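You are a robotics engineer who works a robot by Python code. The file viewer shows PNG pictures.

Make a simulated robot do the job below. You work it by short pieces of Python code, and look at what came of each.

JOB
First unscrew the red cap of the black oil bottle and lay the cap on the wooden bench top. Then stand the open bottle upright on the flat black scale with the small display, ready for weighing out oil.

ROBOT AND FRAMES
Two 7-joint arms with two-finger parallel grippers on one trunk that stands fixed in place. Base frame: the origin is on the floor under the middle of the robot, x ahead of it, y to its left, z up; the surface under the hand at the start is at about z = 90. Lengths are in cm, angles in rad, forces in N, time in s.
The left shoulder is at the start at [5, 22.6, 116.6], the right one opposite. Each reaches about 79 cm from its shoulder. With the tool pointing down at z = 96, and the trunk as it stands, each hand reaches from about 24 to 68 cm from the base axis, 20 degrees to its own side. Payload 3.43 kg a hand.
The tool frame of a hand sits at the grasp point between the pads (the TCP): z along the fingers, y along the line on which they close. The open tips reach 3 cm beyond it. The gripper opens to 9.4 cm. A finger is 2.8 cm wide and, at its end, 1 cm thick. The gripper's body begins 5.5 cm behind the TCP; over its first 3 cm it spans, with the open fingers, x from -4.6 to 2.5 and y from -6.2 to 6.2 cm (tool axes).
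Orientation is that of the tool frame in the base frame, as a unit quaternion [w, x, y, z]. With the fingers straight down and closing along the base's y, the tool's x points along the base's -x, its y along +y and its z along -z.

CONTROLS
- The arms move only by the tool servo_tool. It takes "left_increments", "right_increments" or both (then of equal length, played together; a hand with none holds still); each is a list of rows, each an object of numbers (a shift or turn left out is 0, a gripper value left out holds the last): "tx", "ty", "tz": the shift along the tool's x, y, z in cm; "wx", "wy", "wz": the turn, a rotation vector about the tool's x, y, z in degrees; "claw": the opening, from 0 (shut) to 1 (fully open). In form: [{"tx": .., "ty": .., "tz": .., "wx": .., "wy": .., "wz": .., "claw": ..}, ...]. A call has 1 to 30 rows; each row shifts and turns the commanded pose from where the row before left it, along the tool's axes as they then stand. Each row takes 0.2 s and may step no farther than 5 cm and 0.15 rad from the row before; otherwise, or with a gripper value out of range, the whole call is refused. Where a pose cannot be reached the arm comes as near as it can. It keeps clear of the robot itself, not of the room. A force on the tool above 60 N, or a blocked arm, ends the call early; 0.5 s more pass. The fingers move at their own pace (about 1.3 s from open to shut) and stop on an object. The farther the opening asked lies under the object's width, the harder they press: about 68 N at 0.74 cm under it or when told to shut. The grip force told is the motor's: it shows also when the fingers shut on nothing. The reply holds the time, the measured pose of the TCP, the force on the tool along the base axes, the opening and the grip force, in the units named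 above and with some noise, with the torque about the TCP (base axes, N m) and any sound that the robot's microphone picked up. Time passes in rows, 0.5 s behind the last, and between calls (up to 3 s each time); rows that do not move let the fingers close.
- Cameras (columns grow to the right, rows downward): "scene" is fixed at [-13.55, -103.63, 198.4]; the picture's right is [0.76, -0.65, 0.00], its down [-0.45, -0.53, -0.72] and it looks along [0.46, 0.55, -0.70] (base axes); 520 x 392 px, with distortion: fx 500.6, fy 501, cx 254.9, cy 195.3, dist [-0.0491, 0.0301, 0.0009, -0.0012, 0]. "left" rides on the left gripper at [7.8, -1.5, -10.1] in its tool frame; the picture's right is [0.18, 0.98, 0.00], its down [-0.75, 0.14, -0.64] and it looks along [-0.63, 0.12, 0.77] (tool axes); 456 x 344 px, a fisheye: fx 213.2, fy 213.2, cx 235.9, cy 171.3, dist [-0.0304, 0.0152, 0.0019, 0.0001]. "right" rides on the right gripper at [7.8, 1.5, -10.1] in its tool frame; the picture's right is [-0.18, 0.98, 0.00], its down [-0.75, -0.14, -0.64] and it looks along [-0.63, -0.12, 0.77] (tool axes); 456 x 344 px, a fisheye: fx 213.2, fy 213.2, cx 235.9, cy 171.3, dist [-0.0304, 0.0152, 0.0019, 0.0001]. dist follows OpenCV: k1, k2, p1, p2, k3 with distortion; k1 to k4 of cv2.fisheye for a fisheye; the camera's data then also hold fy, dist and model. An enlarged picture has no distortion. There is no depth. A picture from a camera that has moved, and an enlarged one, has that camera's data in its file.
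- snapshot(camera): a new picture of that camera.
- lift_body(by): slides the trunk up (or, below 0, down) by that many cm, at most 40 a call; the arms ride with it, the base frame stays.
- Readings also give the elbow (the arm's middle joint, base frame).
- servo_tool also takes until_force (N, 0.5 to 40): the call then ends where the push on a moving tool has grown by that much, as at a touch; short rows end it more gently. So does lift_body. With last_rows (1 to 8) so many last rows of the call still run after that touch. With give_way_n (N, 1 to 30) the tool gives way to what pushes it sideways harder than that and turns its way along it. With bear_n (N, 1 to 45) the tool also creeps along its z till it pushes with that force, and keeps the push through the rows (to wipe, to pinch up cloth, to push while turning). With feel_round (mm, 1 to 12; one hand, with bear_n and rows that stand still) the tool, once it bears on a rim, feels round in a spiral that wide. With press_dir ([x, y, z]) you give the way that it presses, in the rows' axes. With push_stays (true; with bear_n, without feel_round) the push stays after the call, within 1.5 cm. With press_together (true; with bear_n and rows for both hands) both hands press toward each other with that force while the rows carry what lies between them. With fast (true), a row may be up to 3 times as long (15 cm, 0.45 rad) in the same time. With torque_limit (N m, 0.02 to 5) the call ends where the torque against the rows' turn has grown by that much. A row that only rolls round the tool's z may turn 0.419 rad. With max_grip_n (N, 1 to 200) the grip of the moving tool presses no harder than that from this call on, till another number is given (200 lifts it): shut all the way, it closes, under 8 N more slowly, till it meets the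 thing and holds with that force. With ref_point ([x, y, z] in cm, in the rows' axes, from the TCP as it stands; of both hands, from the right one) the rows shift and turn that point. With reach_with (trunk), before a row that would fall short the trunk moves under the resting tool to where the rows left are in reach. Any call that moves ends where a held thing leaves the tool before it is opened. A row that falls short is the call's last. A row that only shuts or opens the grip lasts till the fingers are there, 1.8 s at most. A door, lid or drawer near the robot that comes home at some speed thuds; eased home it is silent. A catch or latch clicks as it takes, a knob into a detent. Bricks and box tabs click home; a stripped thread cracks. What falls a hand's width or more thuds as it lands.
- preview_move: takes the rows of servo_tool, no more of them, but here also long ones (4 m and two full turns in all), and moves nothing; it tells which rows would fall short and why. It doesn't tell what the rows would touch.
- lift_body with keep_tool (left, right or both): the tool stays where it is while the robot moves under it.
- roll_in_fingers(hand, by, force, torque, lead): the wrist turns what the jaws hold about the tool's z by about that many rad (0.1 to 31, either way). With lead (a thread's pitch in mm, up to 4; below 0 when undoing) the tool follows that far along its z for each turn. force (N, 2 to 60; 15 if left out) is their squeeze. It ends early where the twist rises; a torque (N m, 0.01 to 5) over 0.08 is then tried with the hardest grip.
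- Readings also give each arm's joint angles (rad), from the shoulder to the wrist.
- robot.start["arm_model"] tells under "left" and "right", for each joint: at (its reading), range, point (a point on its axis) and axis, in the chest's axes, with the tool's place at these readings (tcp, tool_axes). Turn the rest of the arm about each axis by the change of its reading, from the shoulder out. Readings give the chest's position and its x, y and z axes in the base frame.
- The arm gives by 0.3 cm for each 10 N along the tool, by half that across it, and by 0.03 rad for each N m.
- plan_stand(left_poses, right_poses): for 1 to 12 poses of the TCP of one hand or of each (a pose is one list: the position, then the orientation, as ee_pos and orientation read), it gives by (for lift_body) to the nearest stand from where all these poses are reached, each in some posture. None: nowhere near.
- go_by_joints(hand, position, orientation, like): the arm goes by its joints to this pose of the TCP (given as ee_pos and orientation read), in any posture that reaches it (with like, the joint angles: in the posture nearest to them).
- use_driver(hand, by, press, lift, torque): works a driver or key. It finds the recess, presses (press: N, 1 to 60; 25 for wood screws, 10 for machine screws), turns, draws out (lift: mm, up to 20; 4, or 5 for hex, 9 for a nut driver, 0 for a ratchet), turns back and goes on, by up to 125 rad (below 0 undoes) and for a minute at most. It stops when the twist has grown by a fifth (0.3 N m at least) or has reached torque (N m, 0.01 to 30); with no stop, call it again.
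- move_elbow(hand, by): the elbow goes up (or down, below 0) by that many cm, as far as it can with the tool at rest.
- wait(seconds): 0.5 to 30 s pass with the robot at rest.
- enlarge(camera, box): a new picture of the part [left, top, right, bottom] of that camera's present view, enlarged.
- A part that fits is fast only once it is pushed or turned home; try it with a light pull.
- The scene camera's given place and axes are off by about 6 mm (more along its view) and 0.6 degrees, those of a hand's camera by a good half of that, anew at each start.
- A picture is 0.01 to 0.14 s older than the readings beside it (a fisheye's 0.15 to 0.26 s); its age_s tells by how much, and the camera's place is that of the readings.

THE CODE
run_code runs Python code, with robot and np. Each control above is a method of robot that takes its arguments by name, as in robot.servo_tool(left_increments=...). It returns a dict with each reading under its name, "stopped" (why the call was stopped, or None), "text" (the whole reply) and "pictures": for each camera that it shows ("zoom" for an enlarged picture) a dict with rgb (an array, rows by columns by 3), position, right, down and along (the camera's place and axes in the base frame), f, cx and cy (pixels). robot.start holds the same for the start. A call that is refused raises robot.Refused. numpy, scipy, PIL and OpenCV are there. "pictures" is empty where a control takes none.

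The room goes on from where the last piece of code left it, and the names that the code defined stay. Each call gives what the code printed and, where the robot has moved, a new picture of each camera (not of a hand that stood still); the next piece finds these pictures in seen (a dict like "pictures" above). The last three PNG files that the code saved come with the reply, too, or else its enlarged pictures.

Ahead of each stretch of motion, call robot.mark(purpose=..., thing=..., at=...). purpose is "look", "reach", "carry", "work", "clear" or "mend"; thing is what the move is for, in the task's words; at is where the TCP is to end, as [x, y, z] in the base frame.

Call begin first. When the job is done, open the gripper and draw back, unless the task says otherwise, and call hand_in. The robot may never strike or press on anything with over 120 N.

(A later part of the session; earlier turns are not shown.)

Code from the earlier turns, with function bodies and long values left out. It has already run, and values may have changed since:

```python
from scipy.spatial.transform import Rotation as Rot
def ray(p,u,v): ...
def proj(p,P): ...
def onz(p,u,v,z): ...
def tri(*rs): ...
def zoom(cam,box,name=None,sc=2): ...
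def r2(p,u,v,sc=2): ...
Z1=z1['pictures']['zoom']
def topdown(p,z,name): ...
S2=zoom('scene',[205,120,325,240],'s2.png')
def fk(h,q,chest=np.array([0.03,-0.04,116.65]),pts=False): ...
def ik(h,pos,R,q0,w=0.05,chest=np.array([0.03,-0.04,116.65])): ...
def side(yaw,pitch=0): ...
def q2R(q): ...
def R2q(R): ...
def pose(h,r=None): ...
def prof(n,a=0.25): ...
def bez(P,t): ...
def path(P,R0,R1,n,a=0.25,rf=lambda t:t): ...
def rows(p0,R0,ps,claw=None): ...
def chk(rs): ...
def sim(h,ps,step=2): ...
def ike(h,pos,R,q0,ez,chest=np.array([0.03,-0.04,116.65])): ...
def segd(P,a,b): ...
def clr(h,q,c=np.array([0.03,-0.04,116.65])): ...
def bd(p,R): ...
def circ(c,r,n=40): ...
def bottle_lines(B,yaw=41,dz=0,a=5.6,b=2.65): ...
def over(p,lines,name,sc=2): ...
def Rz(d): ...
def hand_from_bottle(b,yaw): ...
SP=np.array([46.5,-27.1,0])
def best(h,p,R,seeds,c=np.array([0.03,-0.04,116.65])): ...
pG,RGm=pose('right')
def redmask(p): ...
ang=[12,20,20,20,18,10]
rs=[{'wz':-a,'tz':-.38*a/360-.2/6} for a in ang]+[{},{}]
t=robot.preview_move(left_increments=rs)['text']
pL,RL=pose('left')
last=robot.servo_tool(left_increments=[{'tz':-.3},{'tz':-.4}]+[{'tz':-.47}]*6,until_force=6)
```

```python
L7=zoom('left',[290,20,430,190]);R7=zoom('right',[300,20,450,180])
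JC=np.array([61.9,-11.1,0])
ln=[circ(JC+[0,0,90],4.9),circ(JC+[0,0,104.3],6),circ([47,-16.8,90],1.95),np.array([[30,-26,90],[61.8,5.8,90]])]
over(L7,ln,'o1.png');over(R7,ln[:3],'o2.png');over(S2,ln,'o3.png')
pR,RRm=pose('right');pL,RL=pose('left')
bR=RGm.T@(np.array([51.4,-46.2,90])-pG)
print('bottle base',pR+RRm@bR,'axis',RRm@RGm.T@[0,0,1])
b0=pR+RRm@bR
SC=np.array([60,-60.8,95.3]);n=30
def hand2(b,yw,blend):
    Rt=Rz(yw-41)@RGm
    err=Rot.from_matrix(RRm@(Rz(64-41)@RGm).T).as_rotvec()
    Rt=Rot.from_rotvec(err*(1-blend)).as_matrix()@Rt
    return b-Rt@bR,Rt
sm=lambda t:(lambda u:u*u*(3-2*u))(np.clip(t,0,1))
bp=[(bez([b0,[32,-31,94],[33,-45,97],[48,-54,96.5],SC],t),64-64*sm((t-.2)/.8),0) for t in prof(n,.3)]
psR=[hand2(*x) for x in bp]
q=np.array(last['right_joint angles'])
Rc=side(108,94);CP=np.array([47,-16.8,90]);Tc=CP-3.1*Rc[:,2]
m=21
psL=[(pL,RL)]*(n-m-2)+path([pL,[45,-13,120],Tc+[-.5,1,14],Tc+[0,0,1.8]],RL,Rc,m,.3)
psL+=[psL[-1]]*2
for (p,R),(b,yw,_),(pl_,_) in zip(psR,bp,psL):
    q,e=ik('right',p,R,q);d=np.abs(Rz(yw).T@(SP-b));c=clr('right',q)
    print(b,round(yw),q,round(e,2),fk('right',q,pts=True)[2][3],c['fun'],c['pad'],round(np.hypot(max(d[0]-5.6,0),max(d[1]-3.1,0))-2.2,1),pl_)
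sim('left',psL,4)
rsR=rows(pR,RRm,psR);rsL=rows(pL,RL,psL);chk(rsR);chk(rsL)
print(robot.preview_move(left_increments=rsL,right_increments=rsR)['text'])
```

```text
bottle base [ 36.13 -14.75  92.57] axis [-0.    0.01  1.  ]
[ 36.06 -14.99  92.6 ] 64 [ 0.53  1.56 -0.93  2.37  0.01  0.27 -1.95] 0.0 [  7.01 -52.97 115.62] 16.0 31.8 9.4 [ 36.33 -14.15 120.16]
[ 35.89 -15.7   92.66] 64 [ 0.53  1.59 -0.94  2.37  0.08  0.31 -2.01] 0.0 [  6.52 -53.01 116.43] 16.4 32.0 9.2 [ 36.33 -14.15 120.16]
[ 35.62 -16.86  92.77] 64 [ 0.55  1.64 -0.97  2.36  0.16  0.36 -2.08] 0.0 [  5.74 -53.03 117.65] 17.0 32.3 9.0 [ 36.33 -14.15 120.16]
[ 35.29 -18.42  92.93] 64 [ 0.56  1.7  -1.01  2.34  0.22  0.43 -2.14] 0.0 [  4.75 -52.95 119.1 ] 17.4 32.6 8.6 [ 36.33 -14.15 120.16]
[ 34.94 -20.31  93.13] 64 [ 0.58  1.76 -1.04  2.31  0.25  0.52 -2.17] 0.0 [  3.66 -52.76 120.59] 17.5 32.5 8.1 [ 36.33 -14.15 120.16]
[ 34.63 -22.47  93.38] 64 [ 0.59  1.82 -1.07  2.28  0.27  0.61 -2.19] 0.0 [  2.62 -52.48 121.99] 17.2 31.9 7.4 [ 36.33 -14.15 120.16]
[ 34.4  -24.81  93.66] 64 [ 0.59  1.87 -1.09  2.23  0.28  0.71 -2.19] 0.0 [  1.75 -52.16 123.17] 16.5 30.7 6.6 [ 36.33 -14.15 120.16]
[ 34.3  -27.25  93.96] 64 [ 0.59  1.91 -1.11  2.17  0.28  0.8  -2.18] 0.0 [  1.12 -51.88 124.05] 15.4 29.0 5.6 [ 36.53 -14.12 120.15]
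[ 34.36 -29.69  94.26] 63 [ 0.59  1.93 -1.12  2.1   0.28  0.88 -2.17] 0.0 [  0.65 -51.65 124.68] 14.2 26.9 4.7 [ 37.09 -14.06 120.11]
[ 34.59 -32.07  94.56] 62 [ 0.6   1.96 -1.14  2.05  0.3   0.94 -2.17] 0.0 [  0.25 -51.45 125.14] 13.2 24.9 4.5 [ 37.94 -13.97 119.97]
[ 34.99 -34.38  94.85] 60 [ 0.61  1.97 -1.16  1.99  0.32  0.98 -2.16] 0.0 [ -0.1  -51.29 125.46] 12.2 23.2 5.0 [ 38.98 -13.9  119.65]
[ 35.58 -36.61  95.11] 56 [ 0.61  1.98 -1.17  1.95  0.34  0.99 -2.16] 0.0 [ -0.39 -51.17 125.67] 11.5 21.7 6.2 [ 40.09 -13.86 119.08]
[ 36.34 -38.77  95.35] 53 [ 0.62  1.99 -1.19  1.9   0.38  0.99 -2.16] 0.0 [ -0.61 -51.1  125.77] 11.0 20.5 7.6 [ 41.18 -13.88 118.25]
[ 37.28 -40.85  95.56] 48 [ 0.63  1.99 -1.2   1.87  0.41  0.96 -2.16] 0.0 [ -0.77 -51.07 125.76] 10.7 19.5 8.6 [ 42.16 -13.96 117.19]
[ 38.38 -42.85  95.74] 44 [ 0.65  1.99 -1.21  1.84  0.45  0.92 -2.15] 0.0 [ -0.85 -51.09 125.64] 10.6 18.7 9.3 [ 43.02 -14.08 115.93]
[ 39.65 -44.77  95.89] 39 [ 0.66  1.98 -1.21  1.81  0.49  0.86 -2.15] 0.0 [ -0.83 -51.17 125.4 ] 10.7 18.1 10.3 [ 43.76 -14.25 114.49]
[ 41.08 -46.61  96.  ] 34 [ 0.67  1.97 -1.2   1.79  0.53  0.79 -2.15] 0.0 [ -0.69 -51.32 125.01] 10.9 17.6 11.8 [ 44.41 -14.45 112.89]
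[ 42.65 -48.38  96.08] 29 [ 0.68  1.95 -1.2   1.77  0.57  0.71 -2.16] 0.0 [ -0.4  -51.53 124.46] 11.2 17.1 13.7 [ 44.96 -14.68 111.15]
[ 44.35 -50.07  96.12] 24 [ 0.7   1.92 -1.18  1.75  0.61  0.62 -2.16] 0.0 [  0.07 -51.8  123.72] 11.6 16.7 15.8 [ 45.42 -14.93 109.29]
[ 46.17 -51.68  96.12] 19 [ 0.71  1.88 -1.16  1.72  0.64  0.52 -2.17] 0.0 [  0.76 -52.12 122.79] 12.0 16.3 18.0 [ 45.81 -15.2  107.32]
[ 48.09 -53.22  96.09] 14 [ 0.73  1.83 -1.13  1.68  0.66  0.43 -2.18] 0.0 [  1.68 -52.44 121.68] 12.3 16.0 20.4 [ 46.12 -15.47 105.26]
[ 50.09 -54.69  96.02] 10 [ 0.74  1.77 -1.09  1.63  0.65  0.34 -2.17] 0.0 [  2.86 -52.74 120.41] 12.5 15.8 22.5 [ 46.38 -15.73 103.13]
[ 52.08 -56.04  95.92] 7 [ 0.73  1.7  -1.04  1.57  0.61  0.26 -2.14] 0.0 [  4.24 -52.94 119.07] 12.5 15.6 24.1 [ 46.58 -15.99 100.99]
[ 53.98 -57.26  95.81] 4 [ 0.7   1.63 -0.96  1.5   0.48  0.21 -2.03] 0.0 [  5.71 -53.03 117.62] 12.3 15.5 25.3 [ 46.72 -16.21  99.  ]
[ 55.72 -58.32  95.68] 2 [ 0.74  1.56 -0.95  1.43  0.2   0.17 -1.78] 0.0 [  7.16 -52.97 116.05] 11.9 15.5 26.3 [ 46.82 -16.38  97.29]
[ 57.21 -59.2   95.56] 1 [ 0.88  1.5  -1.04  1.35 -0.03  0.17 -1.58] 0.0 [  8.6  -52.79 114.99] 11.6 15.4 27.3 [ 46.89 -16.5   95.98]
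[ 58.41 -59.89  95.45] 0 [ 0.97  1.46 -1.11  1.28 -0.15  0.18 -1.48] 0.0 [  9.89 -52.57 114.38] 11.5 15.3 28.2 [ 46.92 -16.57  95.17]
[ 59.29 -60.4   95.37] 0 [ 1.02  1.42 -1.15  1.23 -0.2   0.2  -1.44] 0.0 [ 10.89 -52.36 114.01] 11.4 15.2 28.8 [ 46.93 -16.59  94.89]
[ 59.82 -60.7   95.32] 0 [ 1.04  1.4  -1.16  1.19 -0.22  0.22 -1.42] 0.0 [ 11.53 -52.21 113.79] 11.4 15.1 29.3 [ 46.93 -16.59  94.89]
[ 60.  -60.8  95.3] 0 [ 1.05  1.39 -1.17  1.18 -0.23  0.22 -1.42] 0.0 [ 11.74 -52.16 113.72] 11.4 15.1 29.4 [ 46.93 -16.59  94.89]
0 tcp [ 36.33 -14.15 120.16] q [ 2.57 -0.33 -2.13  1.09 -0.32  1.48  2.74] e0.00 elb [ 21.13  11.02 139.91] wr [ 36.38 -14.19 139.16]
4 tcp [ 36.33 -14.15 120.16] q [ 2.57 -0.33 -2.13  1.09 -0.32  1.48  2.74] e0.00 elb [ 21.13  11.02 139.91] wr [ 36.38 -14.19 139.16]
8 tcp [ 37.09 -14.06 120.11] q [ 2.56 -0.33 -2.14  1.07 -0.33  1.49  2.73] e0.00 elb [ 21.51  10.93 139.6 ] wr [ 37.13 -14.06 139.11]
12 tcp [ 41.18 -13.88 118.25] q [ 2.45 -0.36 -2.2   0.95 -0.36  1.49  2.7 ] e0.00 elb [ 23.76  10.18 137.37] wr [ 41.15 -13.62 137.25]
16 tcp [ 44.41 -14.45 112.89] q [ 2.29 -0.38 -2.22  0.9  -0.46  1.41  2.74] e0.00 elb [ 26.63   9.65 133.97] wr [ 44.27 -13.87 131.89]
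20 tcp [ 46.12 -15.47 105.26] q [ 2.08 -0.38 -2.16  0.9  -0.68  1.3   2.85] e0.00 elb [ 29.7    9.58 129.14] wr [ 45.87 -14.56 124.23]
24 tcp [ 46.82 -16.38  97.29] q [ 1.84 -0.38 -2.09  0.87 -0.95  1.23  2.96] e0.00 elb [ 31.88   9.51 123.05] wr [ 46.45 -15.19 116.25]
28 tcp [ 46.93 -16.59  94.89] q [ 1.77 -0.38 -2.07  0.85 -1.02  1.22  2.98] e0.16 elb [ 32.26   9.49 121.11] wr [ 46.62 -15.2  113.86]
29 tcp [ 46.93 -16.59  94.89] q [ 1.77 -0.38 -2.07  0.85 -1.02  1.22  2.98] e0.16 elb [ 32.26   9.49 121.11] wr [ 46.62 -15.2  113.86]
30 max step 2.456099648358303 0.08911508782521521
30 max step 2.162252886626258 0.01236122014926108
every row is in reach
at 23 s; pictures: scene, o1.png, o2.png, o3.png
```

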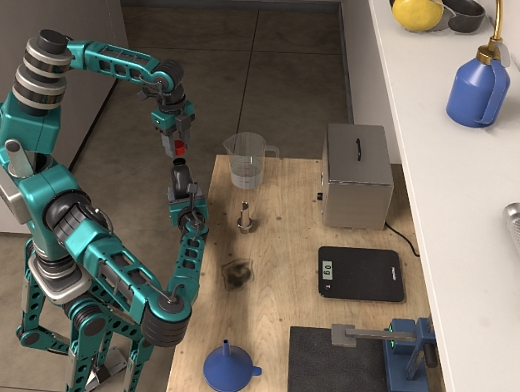

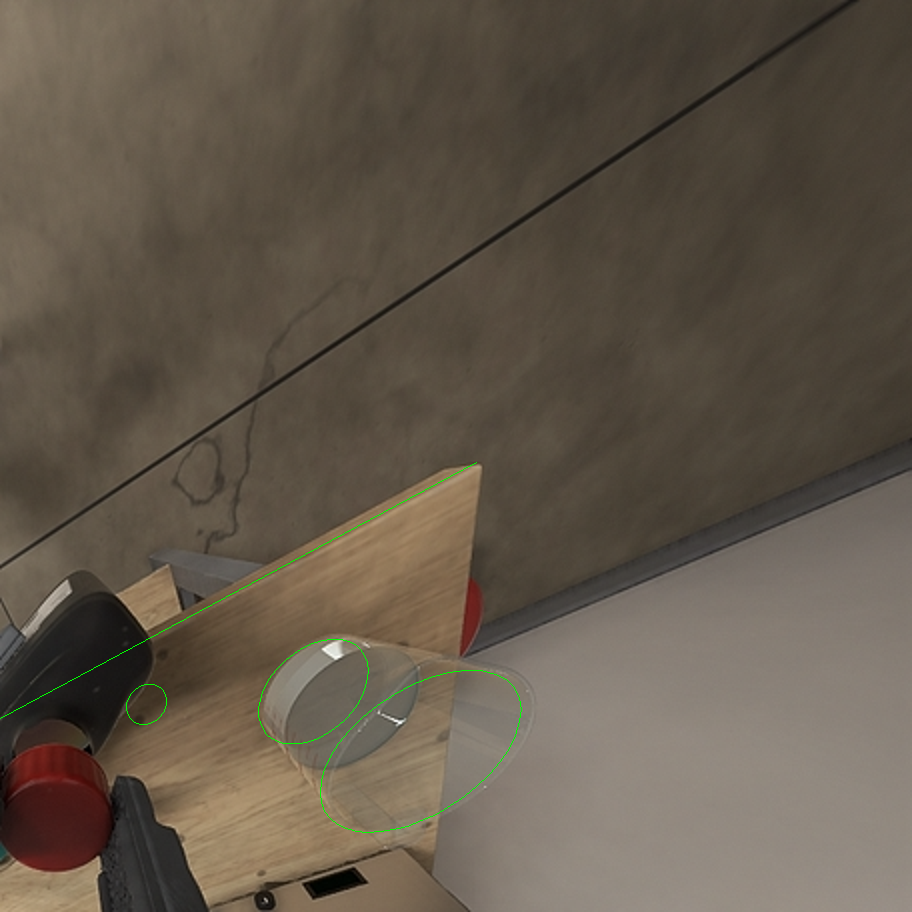

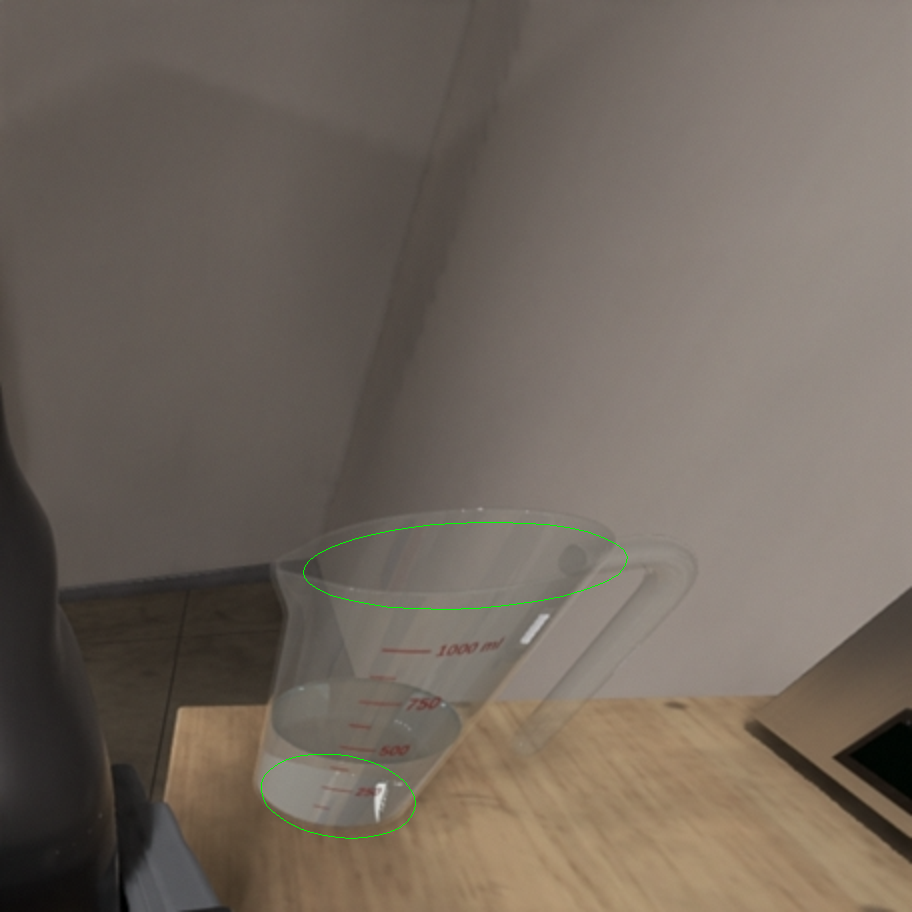

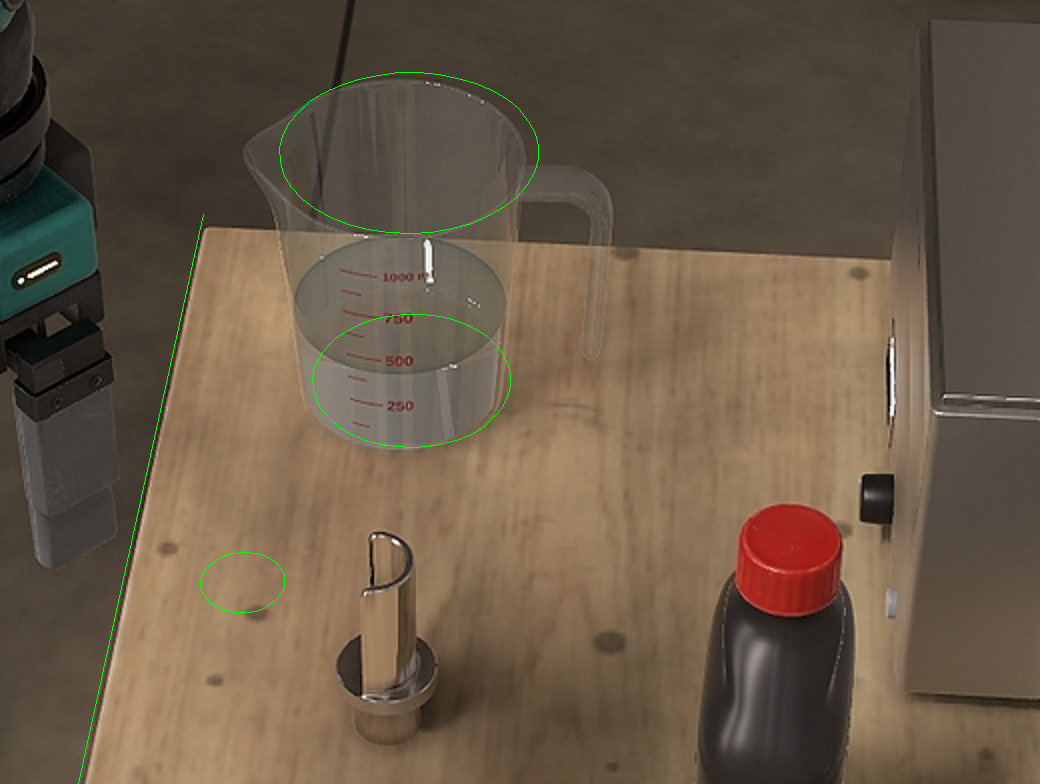

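```python
bp=[(bez([b0,[32,-31,94],[33,-45,97],[48,-54,96.5],SC],t),64-60*sm((t-.2)/.8),0) for t in prof(n,.3)]
psR=[hand2(*x) for x in bp]
Rc=side(96,94);CP=np.array([47.3,-16.6,90]);Tc=CP-3.1*Rc[:,2]
m=22
psL=[(pL,RL)]*(n-m)+path([pL,[45,-13,120],Tc+[-.5,1,14],Tc+[0,0,1.8]],RL,Rc,m,.3)
rsR=rows(pR,RRm,psR);rsL=rows(pL,RL,psL);chk(rsR);chk(rsL)
t=robot.preview_move(left_increments=rsL,right_increments=rsR)['text'];print(t)
if t.startswith('every'):
    robot.mark(purpose='carry',thing='red cap',at=[float(v) for v in Tc])
    last=robot.servo_tool(left_increments=rsL,right_increments=rsR)
    print(last['text'],psL[-1][0],psR[-1][0])
    S7=zoom('scene',[190,140,290,240],'o2.png')
```

```text
30 max step 2.4565518065709044 0.08354539483613925
30 max step 2.0780152145276665 0.004381520671451744
every row is in reach
time: 29.8
left_ee_pos: [47.4, -16.53, 94.97]
left_orientation: [0.028, 0.668, 0.743, -0.02]
left_ft_force: [0.2, 0.1, 0.1]
left_moment: [-0.01, -0.03, 0.0]
left_finger_gap: 3.83
left_grasp_force: 54.4
left_joint angles: [1.778, -0.401, -2.108, 0.81, -0.965, 1.218, 2.744]
left_elbow: [31.95, 9.16, 121.13]
right_ee_pos: [58.73, -60.78, 106.58]
right_orientation: [-0.021, 0.766, 0.027, 0.641]
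right_ft_force: [-0.2, -0.6, -7.6]
right_moment: [-0.01, 0.19, -0.01]
right_finger_gap: 6.04
right_grasp_force: 45.3
right_joint angles: [0.843, 1.335, -0.841, 1.101, -0.492, 0.377, -1.271]
right_elbow: [12.43, -51.62, 111.87]
left joints allow a turn about the tool's z of: [5.76, -0.175]
right joints allow a turn about the tool's z of: [5.061, -2.094]
trunk travel left (down, up): [-19.4, 7.3]
chest position: [0.09, -0.09, 116.62]
chest axes: [[1.0, 0.0, -0.0009], [0.0, 1.0, 0.0009], [0.0009, -0.0009, 1.0]] [ 47.28 -16.38  94.89] [ 58.4  -60.84 106.48]
at 30 s; pictures: scene, right, left, o2.png
```

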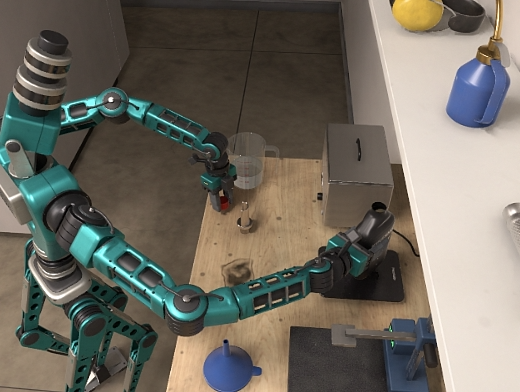

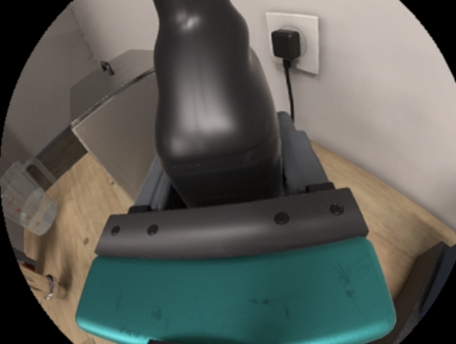

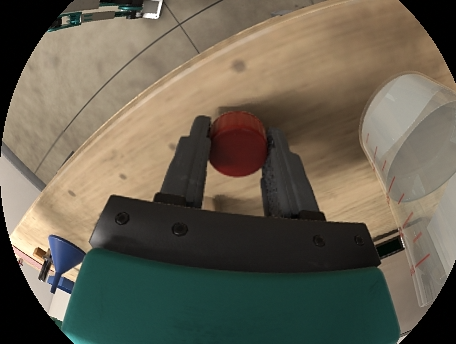

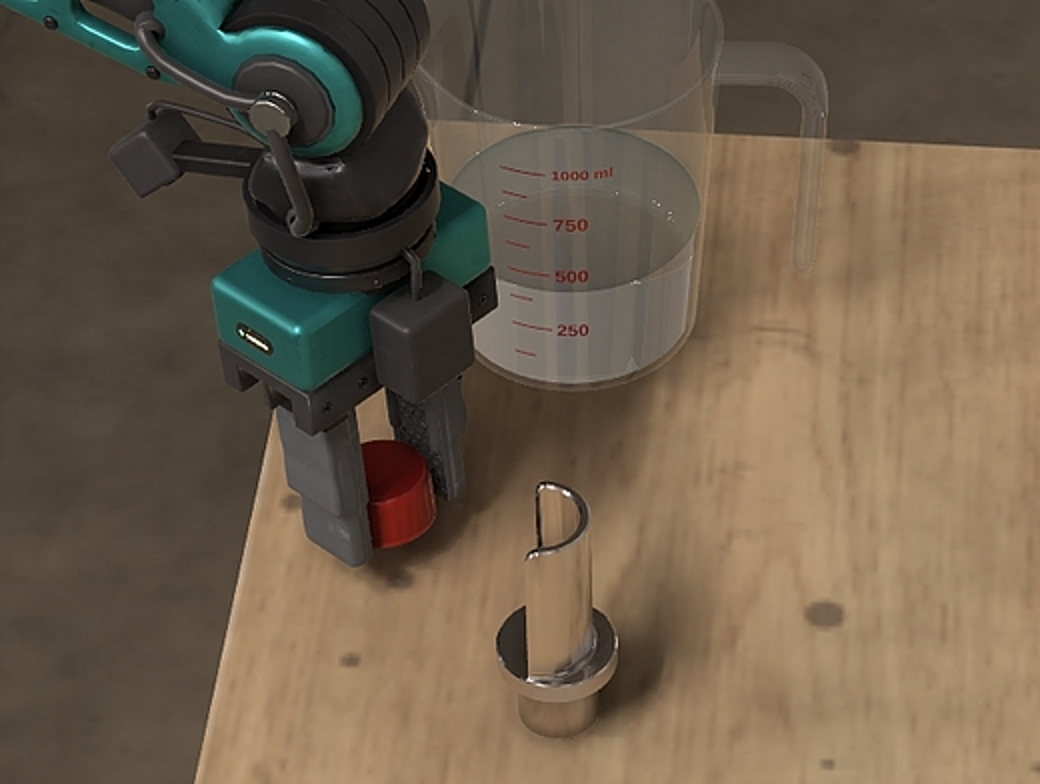

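```python
pL,RL=pose('left')
dz=np.cumsum([.4,.4,.35,.25]+[.15]*10)
rs=rows(pL,RL,[(pL-[0,0,d],RL) for d in dz])
last=robot.servo_tool(left_increments=rs,until_force=2.5)
print(last['text'])
S7=zoom('scene',[190,160,270,240],'o2.png')
```

```text
time: 32.0
left_ee_pos: [47.33, -16.52, 93.12]
left_orientation: [0.028, 0.668, 0.743, -0.02]
left_ft_force: [0.6, 0.7, 0.0]
left_moment: [0.02, -0.03, -0.01]
left_finger_gap: 3.83
left_grasp_force: 54.1
left_joint angles: [1.716, -0.394, -2.07, 0.803, -1.054, 1.216, 2.761]
left_elbow: [32.37, 9.17, 119.7]
right_ee_pos: [58.59, -60.67, 106.43]
right_orientation: [-0.023, 0.767, 0.028, 0.641]
right_ft_force: [0.0, -0.2, -8.6]
right_moment: [-0.01, 0.17, -0.01]
right_finger_gap: 6.04
right_grasp_force: 45.0
right_joint angles: [0.834, 1.335, -0.836, 1.105, -0.483, 0.374, -1.278]
right_elbow: [12.28, -51.9, 111.98]
left joints allow a turn about the tool's z of: [5.76, -0.175]
trunk travel left (down, up): [-19.4, 7.3]
chest position: [0.09, -0.08, 116.66]
chest axes: [[1.0, 0.0, -0.0008], [0.0, 1.0, 0.0008], [0.0008, -0.0008, 1.0]]
stopped in row 9 (left hand): the force on the tool changed by as much as was asked; the commanded pose now lies on the row's line, as far along as the tool got
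at 32 s; pictures: scene, left, o2.png
```

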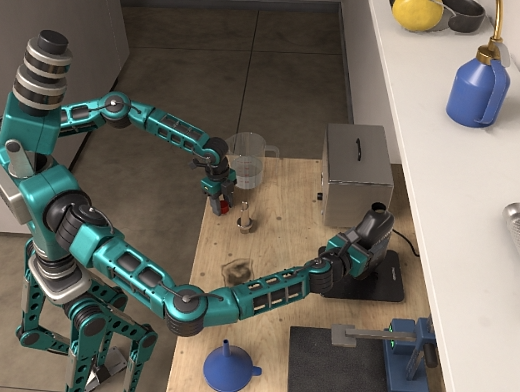

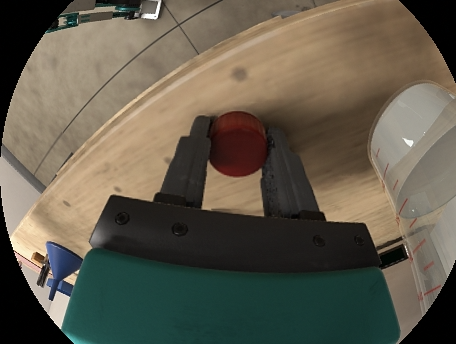

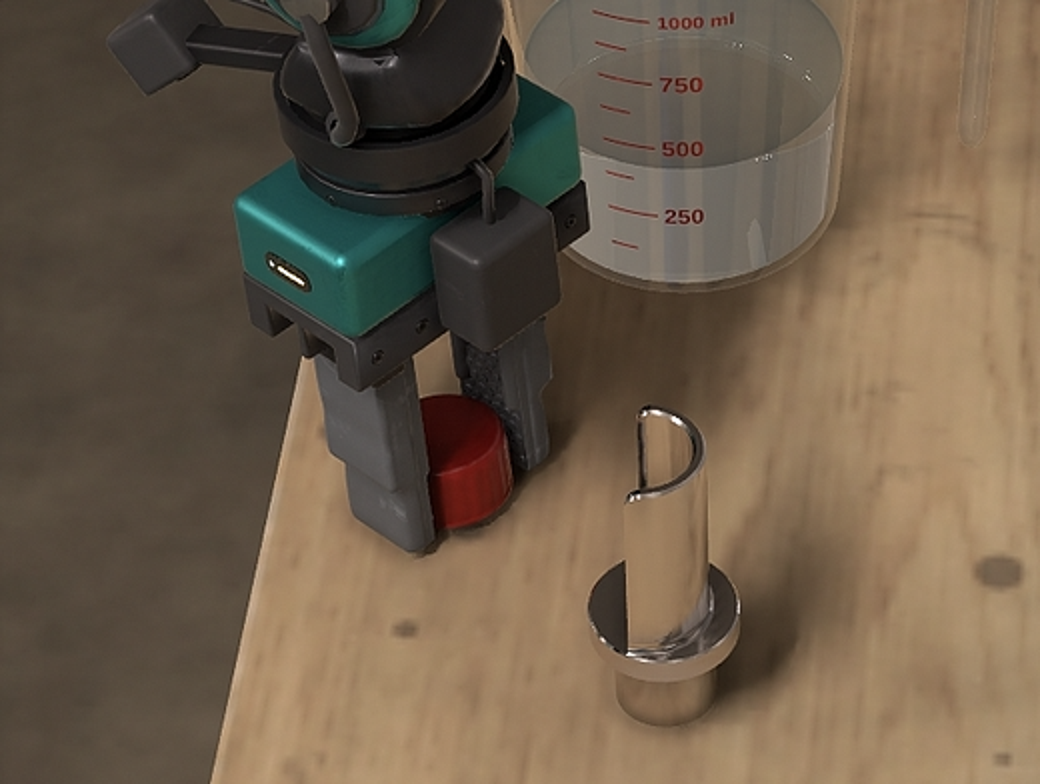

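```python
pL,RL=pose('left')
E=np.array([42,-9.,107.])
robot.mark(purpose='clear',thing='red cap',at=[float(v) for v in E])
rs=[{'claw':.6}]+rows(pL,RL,path([pL,pL-9*RL[:,2],E],RL,RL,9,.4),.6)
last=robot.servo_tool(left_increments=rs)
print(last['text'])
pR,RRm=pose('right');b=pR+RRm@bR
print('bottle base',b,'axis',np.round(RRm@RGm.T@[0,0,1],4).tolist())
S7=zoom('scene',[190,160,270,240],'o2.png')
S8=zoom('scene',[295,190,435,310]);over(S8,bottle_lines(b*[1,1,0],4,b[2]-90,b=3.05)[:1]+bottle_lines(b*[1,1,0],4,1.9,b=3.05)[:1],'o3.png')
over(Z1,bottle_lines(b*[1,1,0],4,1.9,b=3.05)[:1],'o1.png')
```

```text
time: 34.8
left_ee_pos: [42.1, -8.88, 107.15]
left_orientation: [0.029, 0.668, 0.743, -0.02]
left_ft_force: [-1.6, -0.3, 0.2]
left_moment: [0.0, 0.0, -0.02]
left_finger_gap: 5.6
left_grasp_force: 0.1
left_joint angles: [2.1, -0.035, -1.916, 1.395, -0.967, 1.283, 2.944]
left_elbow: [31.52, 19.63, 131.31]
right_ee_pos: [58.6, -60.66, 106.42]
right_orientation: [-0.023, 0.767, 0.028, 0.641]
right_ft_force: [-0.9, 0.2, -8.7]
right_moment: [-0.05, 0.18, 0.02]
right_finger_gap: 6.04
right_grasp_force: 45.1
right_joint angles: [0.834, 1.335, -0.836, 1.105, -0.483, 0.374, -1.278]
right_elbow: [12.28, -51.9, 111.98]
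left joints allow a turn about the tool's z of: [5.934, -0.524]
trunk travel left (down, up): [-19.4, 7.3]
chest position: [0.09, -0.08, 116.67]
chest axes: [[1.0, 0.0, -0.0008], [0.0, 1.0, 0.0008], [0.0008, -0.0008, 1.0]]
bottle base [ 60.13 -60.58  95.23] axis [0.0036, 0.0033, 1.0]
at 35 s; pictures: scene, left, o2.png, o3.png, o1.png
```

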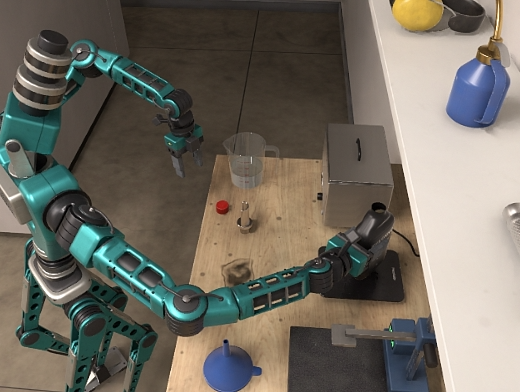

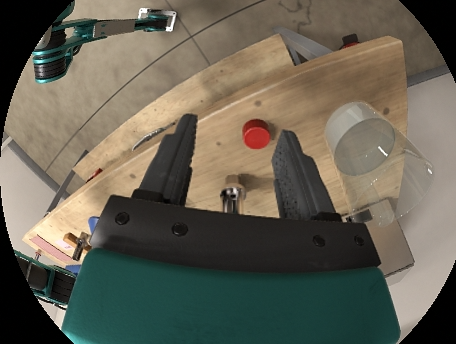

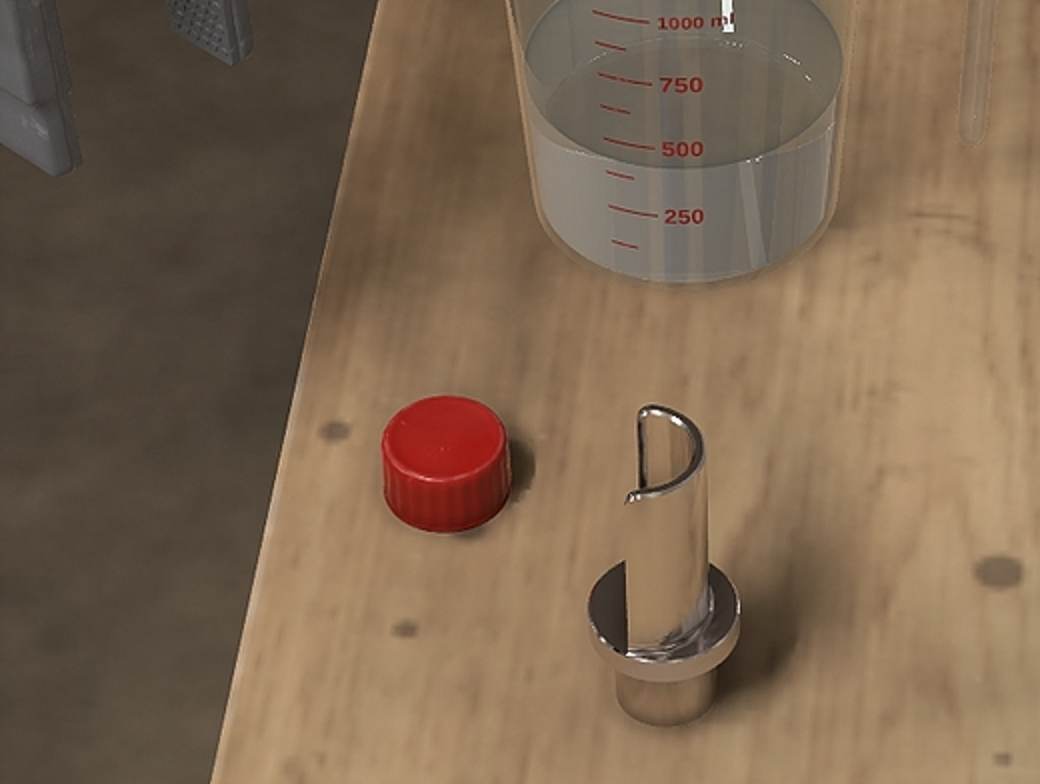

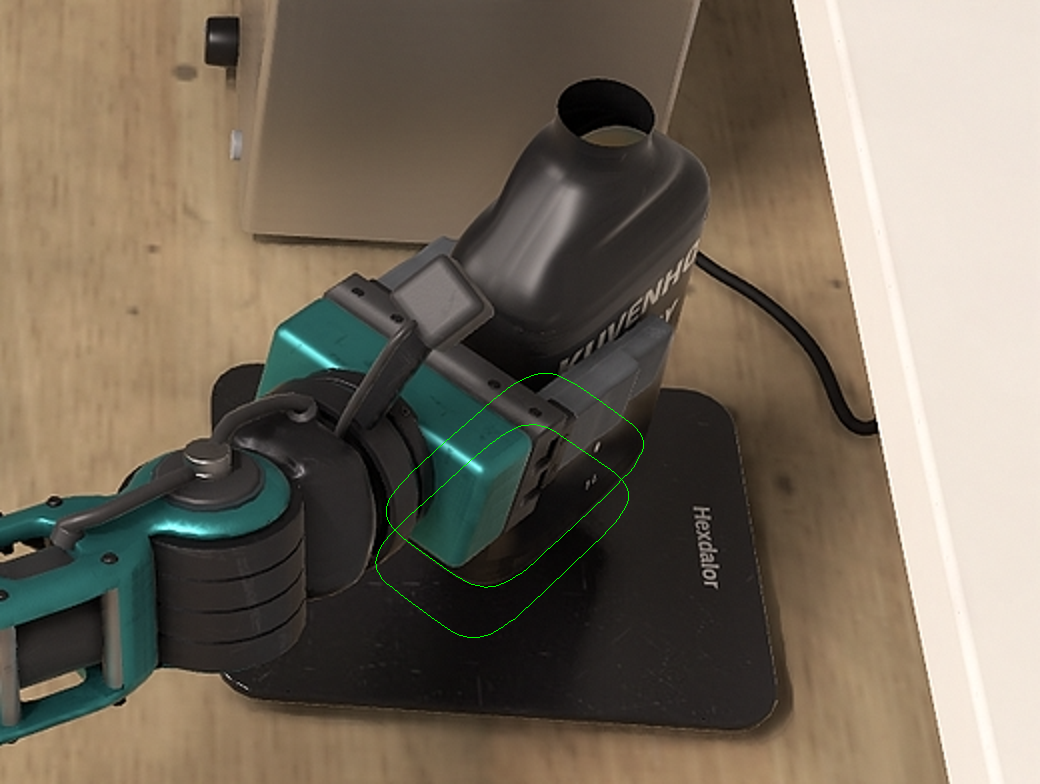

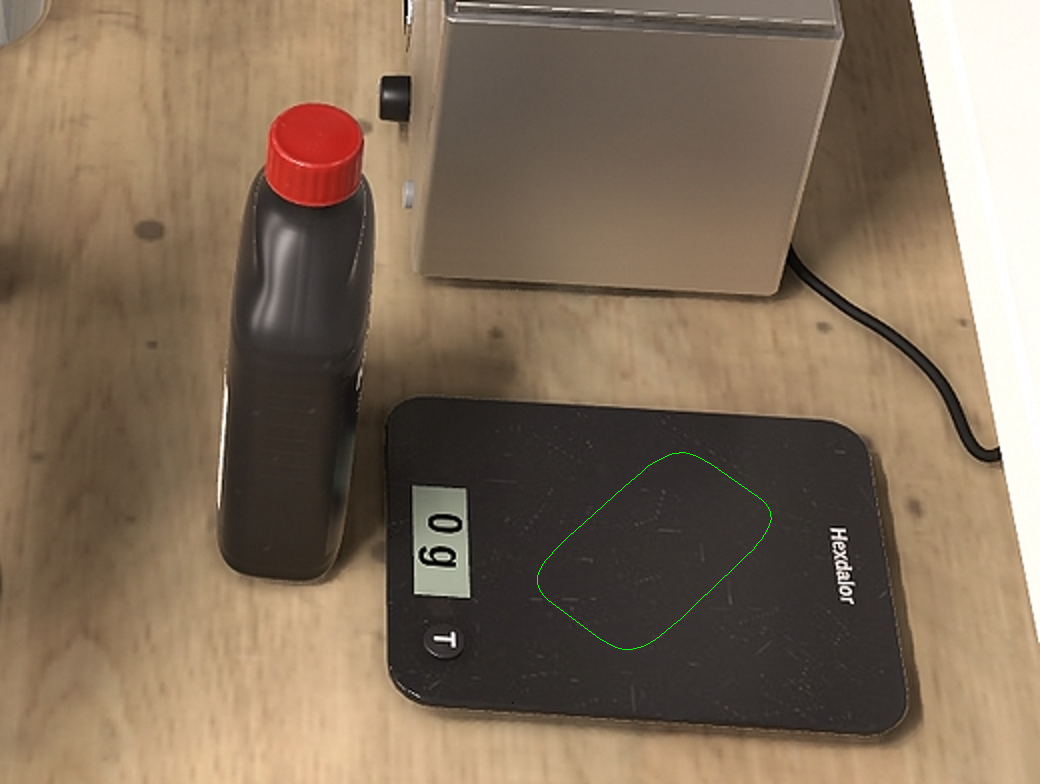

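```python
dz=np.cumsum([.3,.45,.45,.45,.4,.3,.2]+[.15]*12)
ps=[(pR-[0,0,d]+np.array([-.1,-.15,0])*min(1,d/2),RRm) for d in dz]
q,e=ik('right',ps[-1][0],RRm,np.array(last['right_joint angles']));print(clr('right',q))
robot.mark(purpose='carry',thing='open bottle onto the flat black scale',at=[float(v) for v in pR-[.1,.15,3.2]])
last=robot.servo_tool(right_increments=rows(pR,RRm,ps),until_force=8)
print(last['text'])
```

```text
{'fun': 8.1, 'pad': 15.6, 'cap': 17.4}
time: 38.9
left_ee_pos: [42.08, -8.87, 107.17]
left_orientation: [0.027, 0.668, 0.743, -0.02]
left_ft_force: [0.7, 0.8, 0.4]
left_moment: [0.0, -0.02, -0.01]
left_finger_gap: 5.6
left_grasp_force: 0.1
left_joint angles: [2.1, -0.037, -1.916, 1.391, -0.965, 1.285, 2.943]
left_elbow: [31.52, 19.63, 131.31]
right_ee_pos: [58.41, -60.87, 102.91]
right_orientation: [-0.023, 0.765, 0.027, 0.643]
right_ft_force: [0.6, -0.5, -4.5]
right_moment: [0.08, 0.06, -0.01]
right_finger_gap: 6.04
right_grasp_force: 45.4
right_joint angles: [0.702, 1.279, -0.726, 1.056, -0.38, 0.386, -1.436]
right_elbow: [12.47, -51.4, 110.13]
right joints allow a turn about the tool's z of: [5.061, -1.92]
trunk travel left (down, up): [-19.4, 7.3]
chest position: [0.06, -0.04, 116.66]
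chest axes: [[1.0, 0.0, -0.0004], [0.0, 1.0, 0.0004], [0.0004, -0.0004, 1.0]]
stopped in row 18 (right hand): the force on the tool changed by as much as was asked; the commanded pose now lies on the row's line, as far along as the tool got
at 39 s; pictures: scene, right
```

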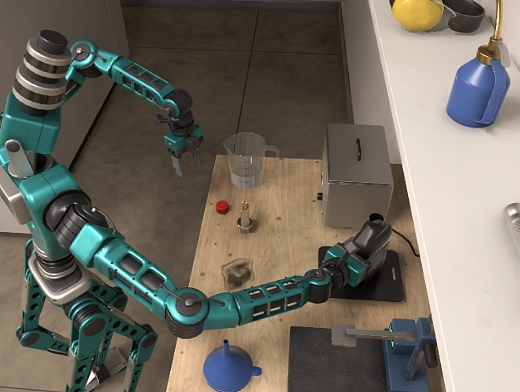

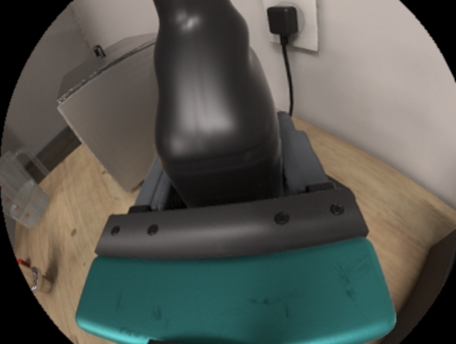

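```python
pR,RRm=pose('right')
E=np.array([43.5,-57.5,114.])
ps=path([pR,pR-7*RRm[:,2]+[0,0,2],pR-13*RRm[:,2]+[0,0,5],E],RRm,side(-2,16),13,.35,rf=lambda t:sm((t-.45)/.55))
q=np.array(last['right_joint angles']);cs=[]
for p,R in ps:
    q,e=ik('right',p,R,q);c=clr('right',q);cs.append((c['fun'],c['pad']));print(p,RRm.T@(p-pR),c)
cs=np.array(cs)
if cs[:,0].min()>8 and cs[:,1].min()>9.5:
    robot.mark(purpose='clear',thing='open bottle',at=[float(v) for v in E])
    last=robot.servo_tool(right_increments=[{'tx':-.1,'tz':.02},{'claw':1}]+rows(pR,RRm,ps,1))
    print(last['text'])
    S8=zoom('scene',[295,190,435,310],'o1.png');S9=zoom('scene',[160,100,460,392],'o2.png');R9=zoom('right',[130,15,310,195],'o3.png')
```

```text
[ 58.05 -60.9  103.08] [ 0.11 -0.   -0.39] {'fun': 8.4, 'pad': 15.0, 'cap': 17.0}
[ 57.01 -60.97 103.58] [ 0.42 -0.   -1.5 ] {'fun': 8.5, 'pad': 14.4, 'cap': 16.9}
[ 55.45 -61.07 104.37] [ 0.93 -0.01 -3.17] {'fun': 9.0, 'pad': 13.5, 'cap': 16.7}
[ 53.61 -61.15 105.38] [ 1.6  -0.06 -5.16] {'fun': 10.2, 'pad': 12.5, 'cap': 16.3}
[ 51.74 -61.16 106.49] [ 2.38 -0.18 -7.19] {'fun': 11.8, 'pad': 11.8, 'cap': 15.9}
[ 50.   -61.07 107.63] [ 3.2  -0.4  -9.09] {'fun': 12.9, 'pad': 11.4, 'cap': 15.6}
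[ 48.39 -60.84 108.8 ] [  4.08  -0.74 -10.85] {'fun': 13.8, 'pad': 11.7, 'cap': 15.3}
[ 46.95 -60.44 109.98] [  5.    -1.24 -12.45] {'fun': 14.9, 'pad': 12.5, 'cap': 15.0}
[ 45.68 -59.85 111.17] [  5.97  -1.92 -13.86] {'fun': 16.1, 'pad': 13.7, 'cap': 14.8}
[ 44.67 -59.09 112.3 ] [  6.91  -2.75 -14.99] {'fun': 17.3, 'pad': 14.9, 'cap': 14.5}
[ 43.99 -58.32 113.2 ] [  7.7   -3.58 -15.76] {'fun': 18.2, 'pad': 16.0, 'cap': 14.2}
[ 43.62 -57.72 113.8 ] [  8.22  -4.19 -16.19] {'fun': 18.8, 'pad': 16.7, 'cap': 14.0}
[ 43.5 -57.5 114. ] [  8.41  -4.42 -16.32] {'fun': 19.0, 'pad': 17.0, 'cap': 13.9}
time: 43.4
left_ee_pos: [42.06, -8.83, 107.09]
left_orientation: [0.028, 0.668, 0.743, -0.02]
left_ft_force: [-0.4, 0.2, 0.0]
left_moment: [0.02, -0.01, -0.02]
left_finger_gap: 5.6
left_grasp_force: 0.0
left_joint angles: [2.1, -0.037, -1.916, 1.391, -0.965, 1.285, 2.943]
left_elbow: [31.52, 19.63, 131.31]
right_ee_pos: [43.49, -57.55, 113.73]
right_orientation: [0.01, 0.798, -0.011, 0.602]
right_ft_force: [0.0, 0.2, -0.5]
right_moment: [0.01, 0.01, 0.02]
right_finger_gap: 9.37
right_grasp_force: 0.1
right_joint angles: [0.559, 2.1, -0.929, 1.813, 0.883, 0.185, -2.126]
right_elbow: [-1.29, -49.63, 129.12]
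right joints allow a turn about the tool's z of: [5.411, -2.793]
trunk travel left (down, up): [-19.4, 7.3]
chest position: [0.02, 0.02, 116.66]
chest axes: [[1.0, 0.0, -0.0001], [0.0, 1.0, 0.0001], [0.0001, -0.0001, 1.0]]
at 43 s; pictures: scene, right, o1.png, o2.png, o3.png
```

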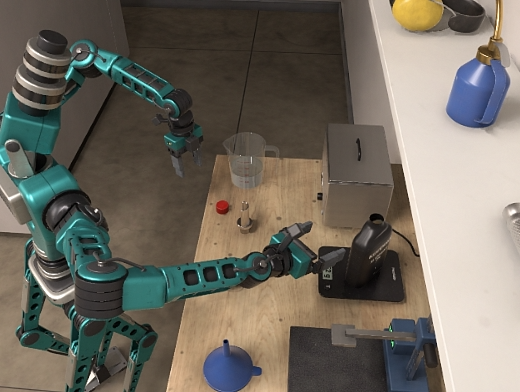

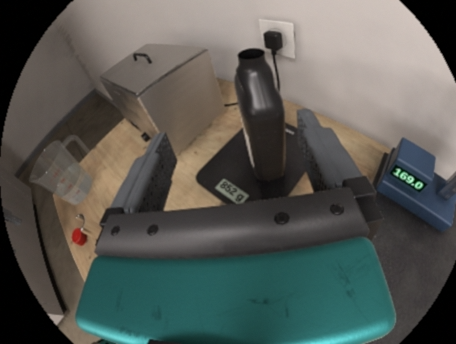

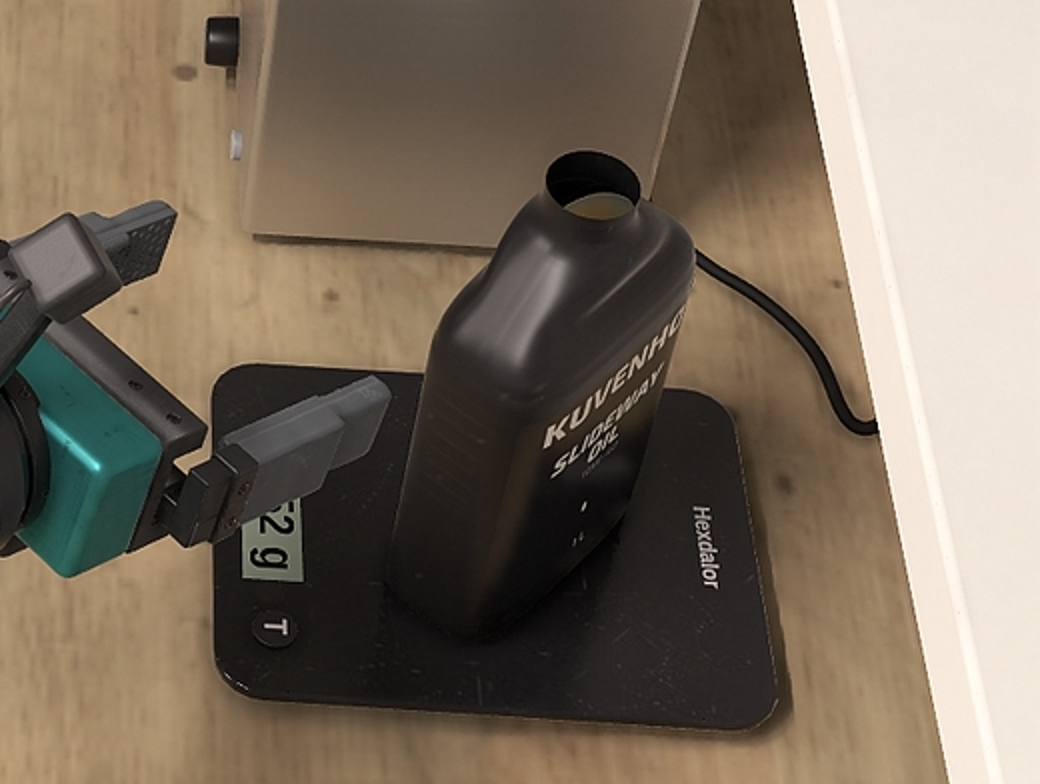

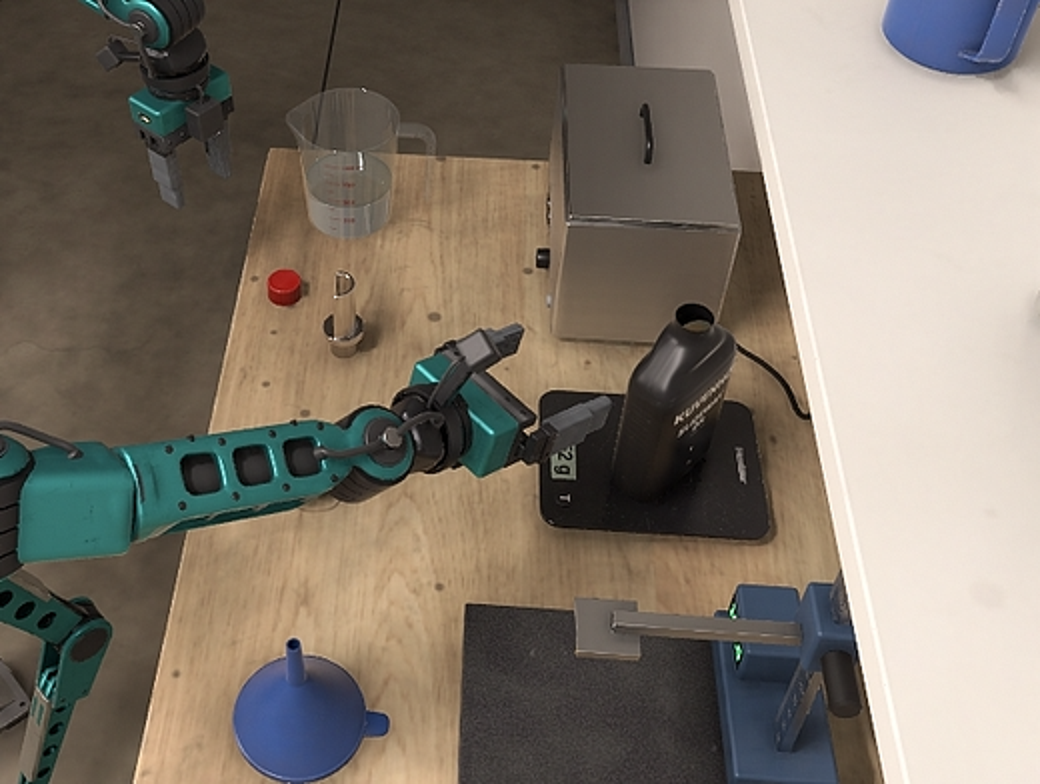

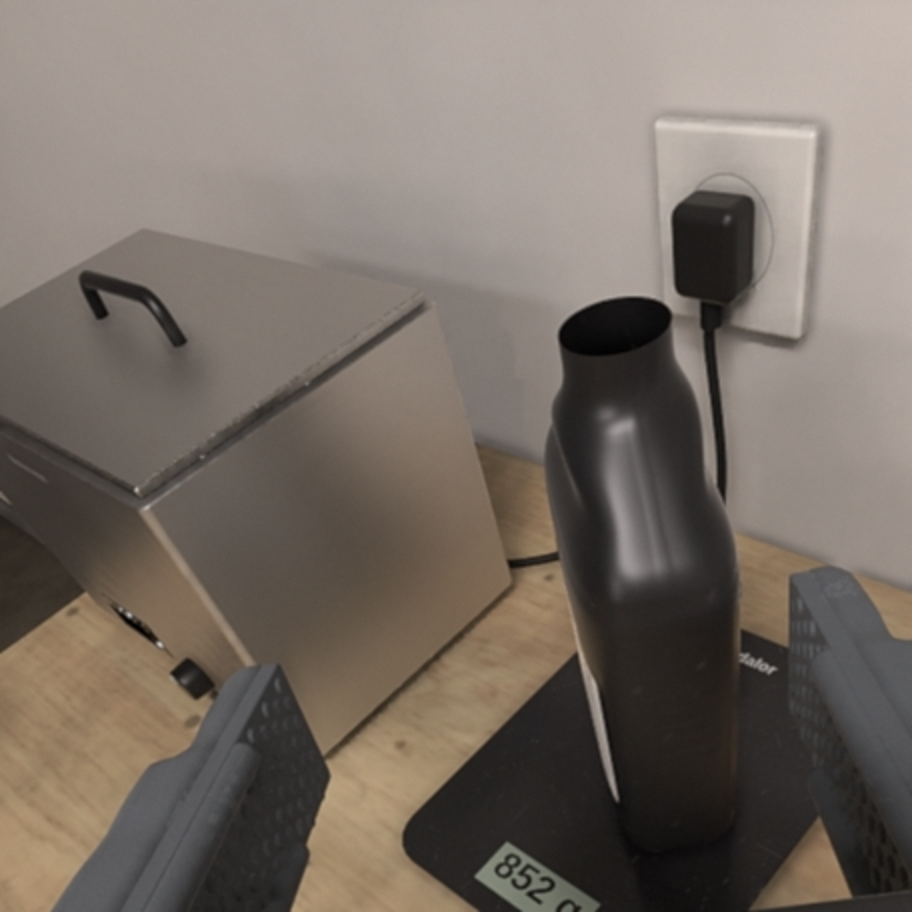

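Request:
hand_in()

```text
Handed in.
```

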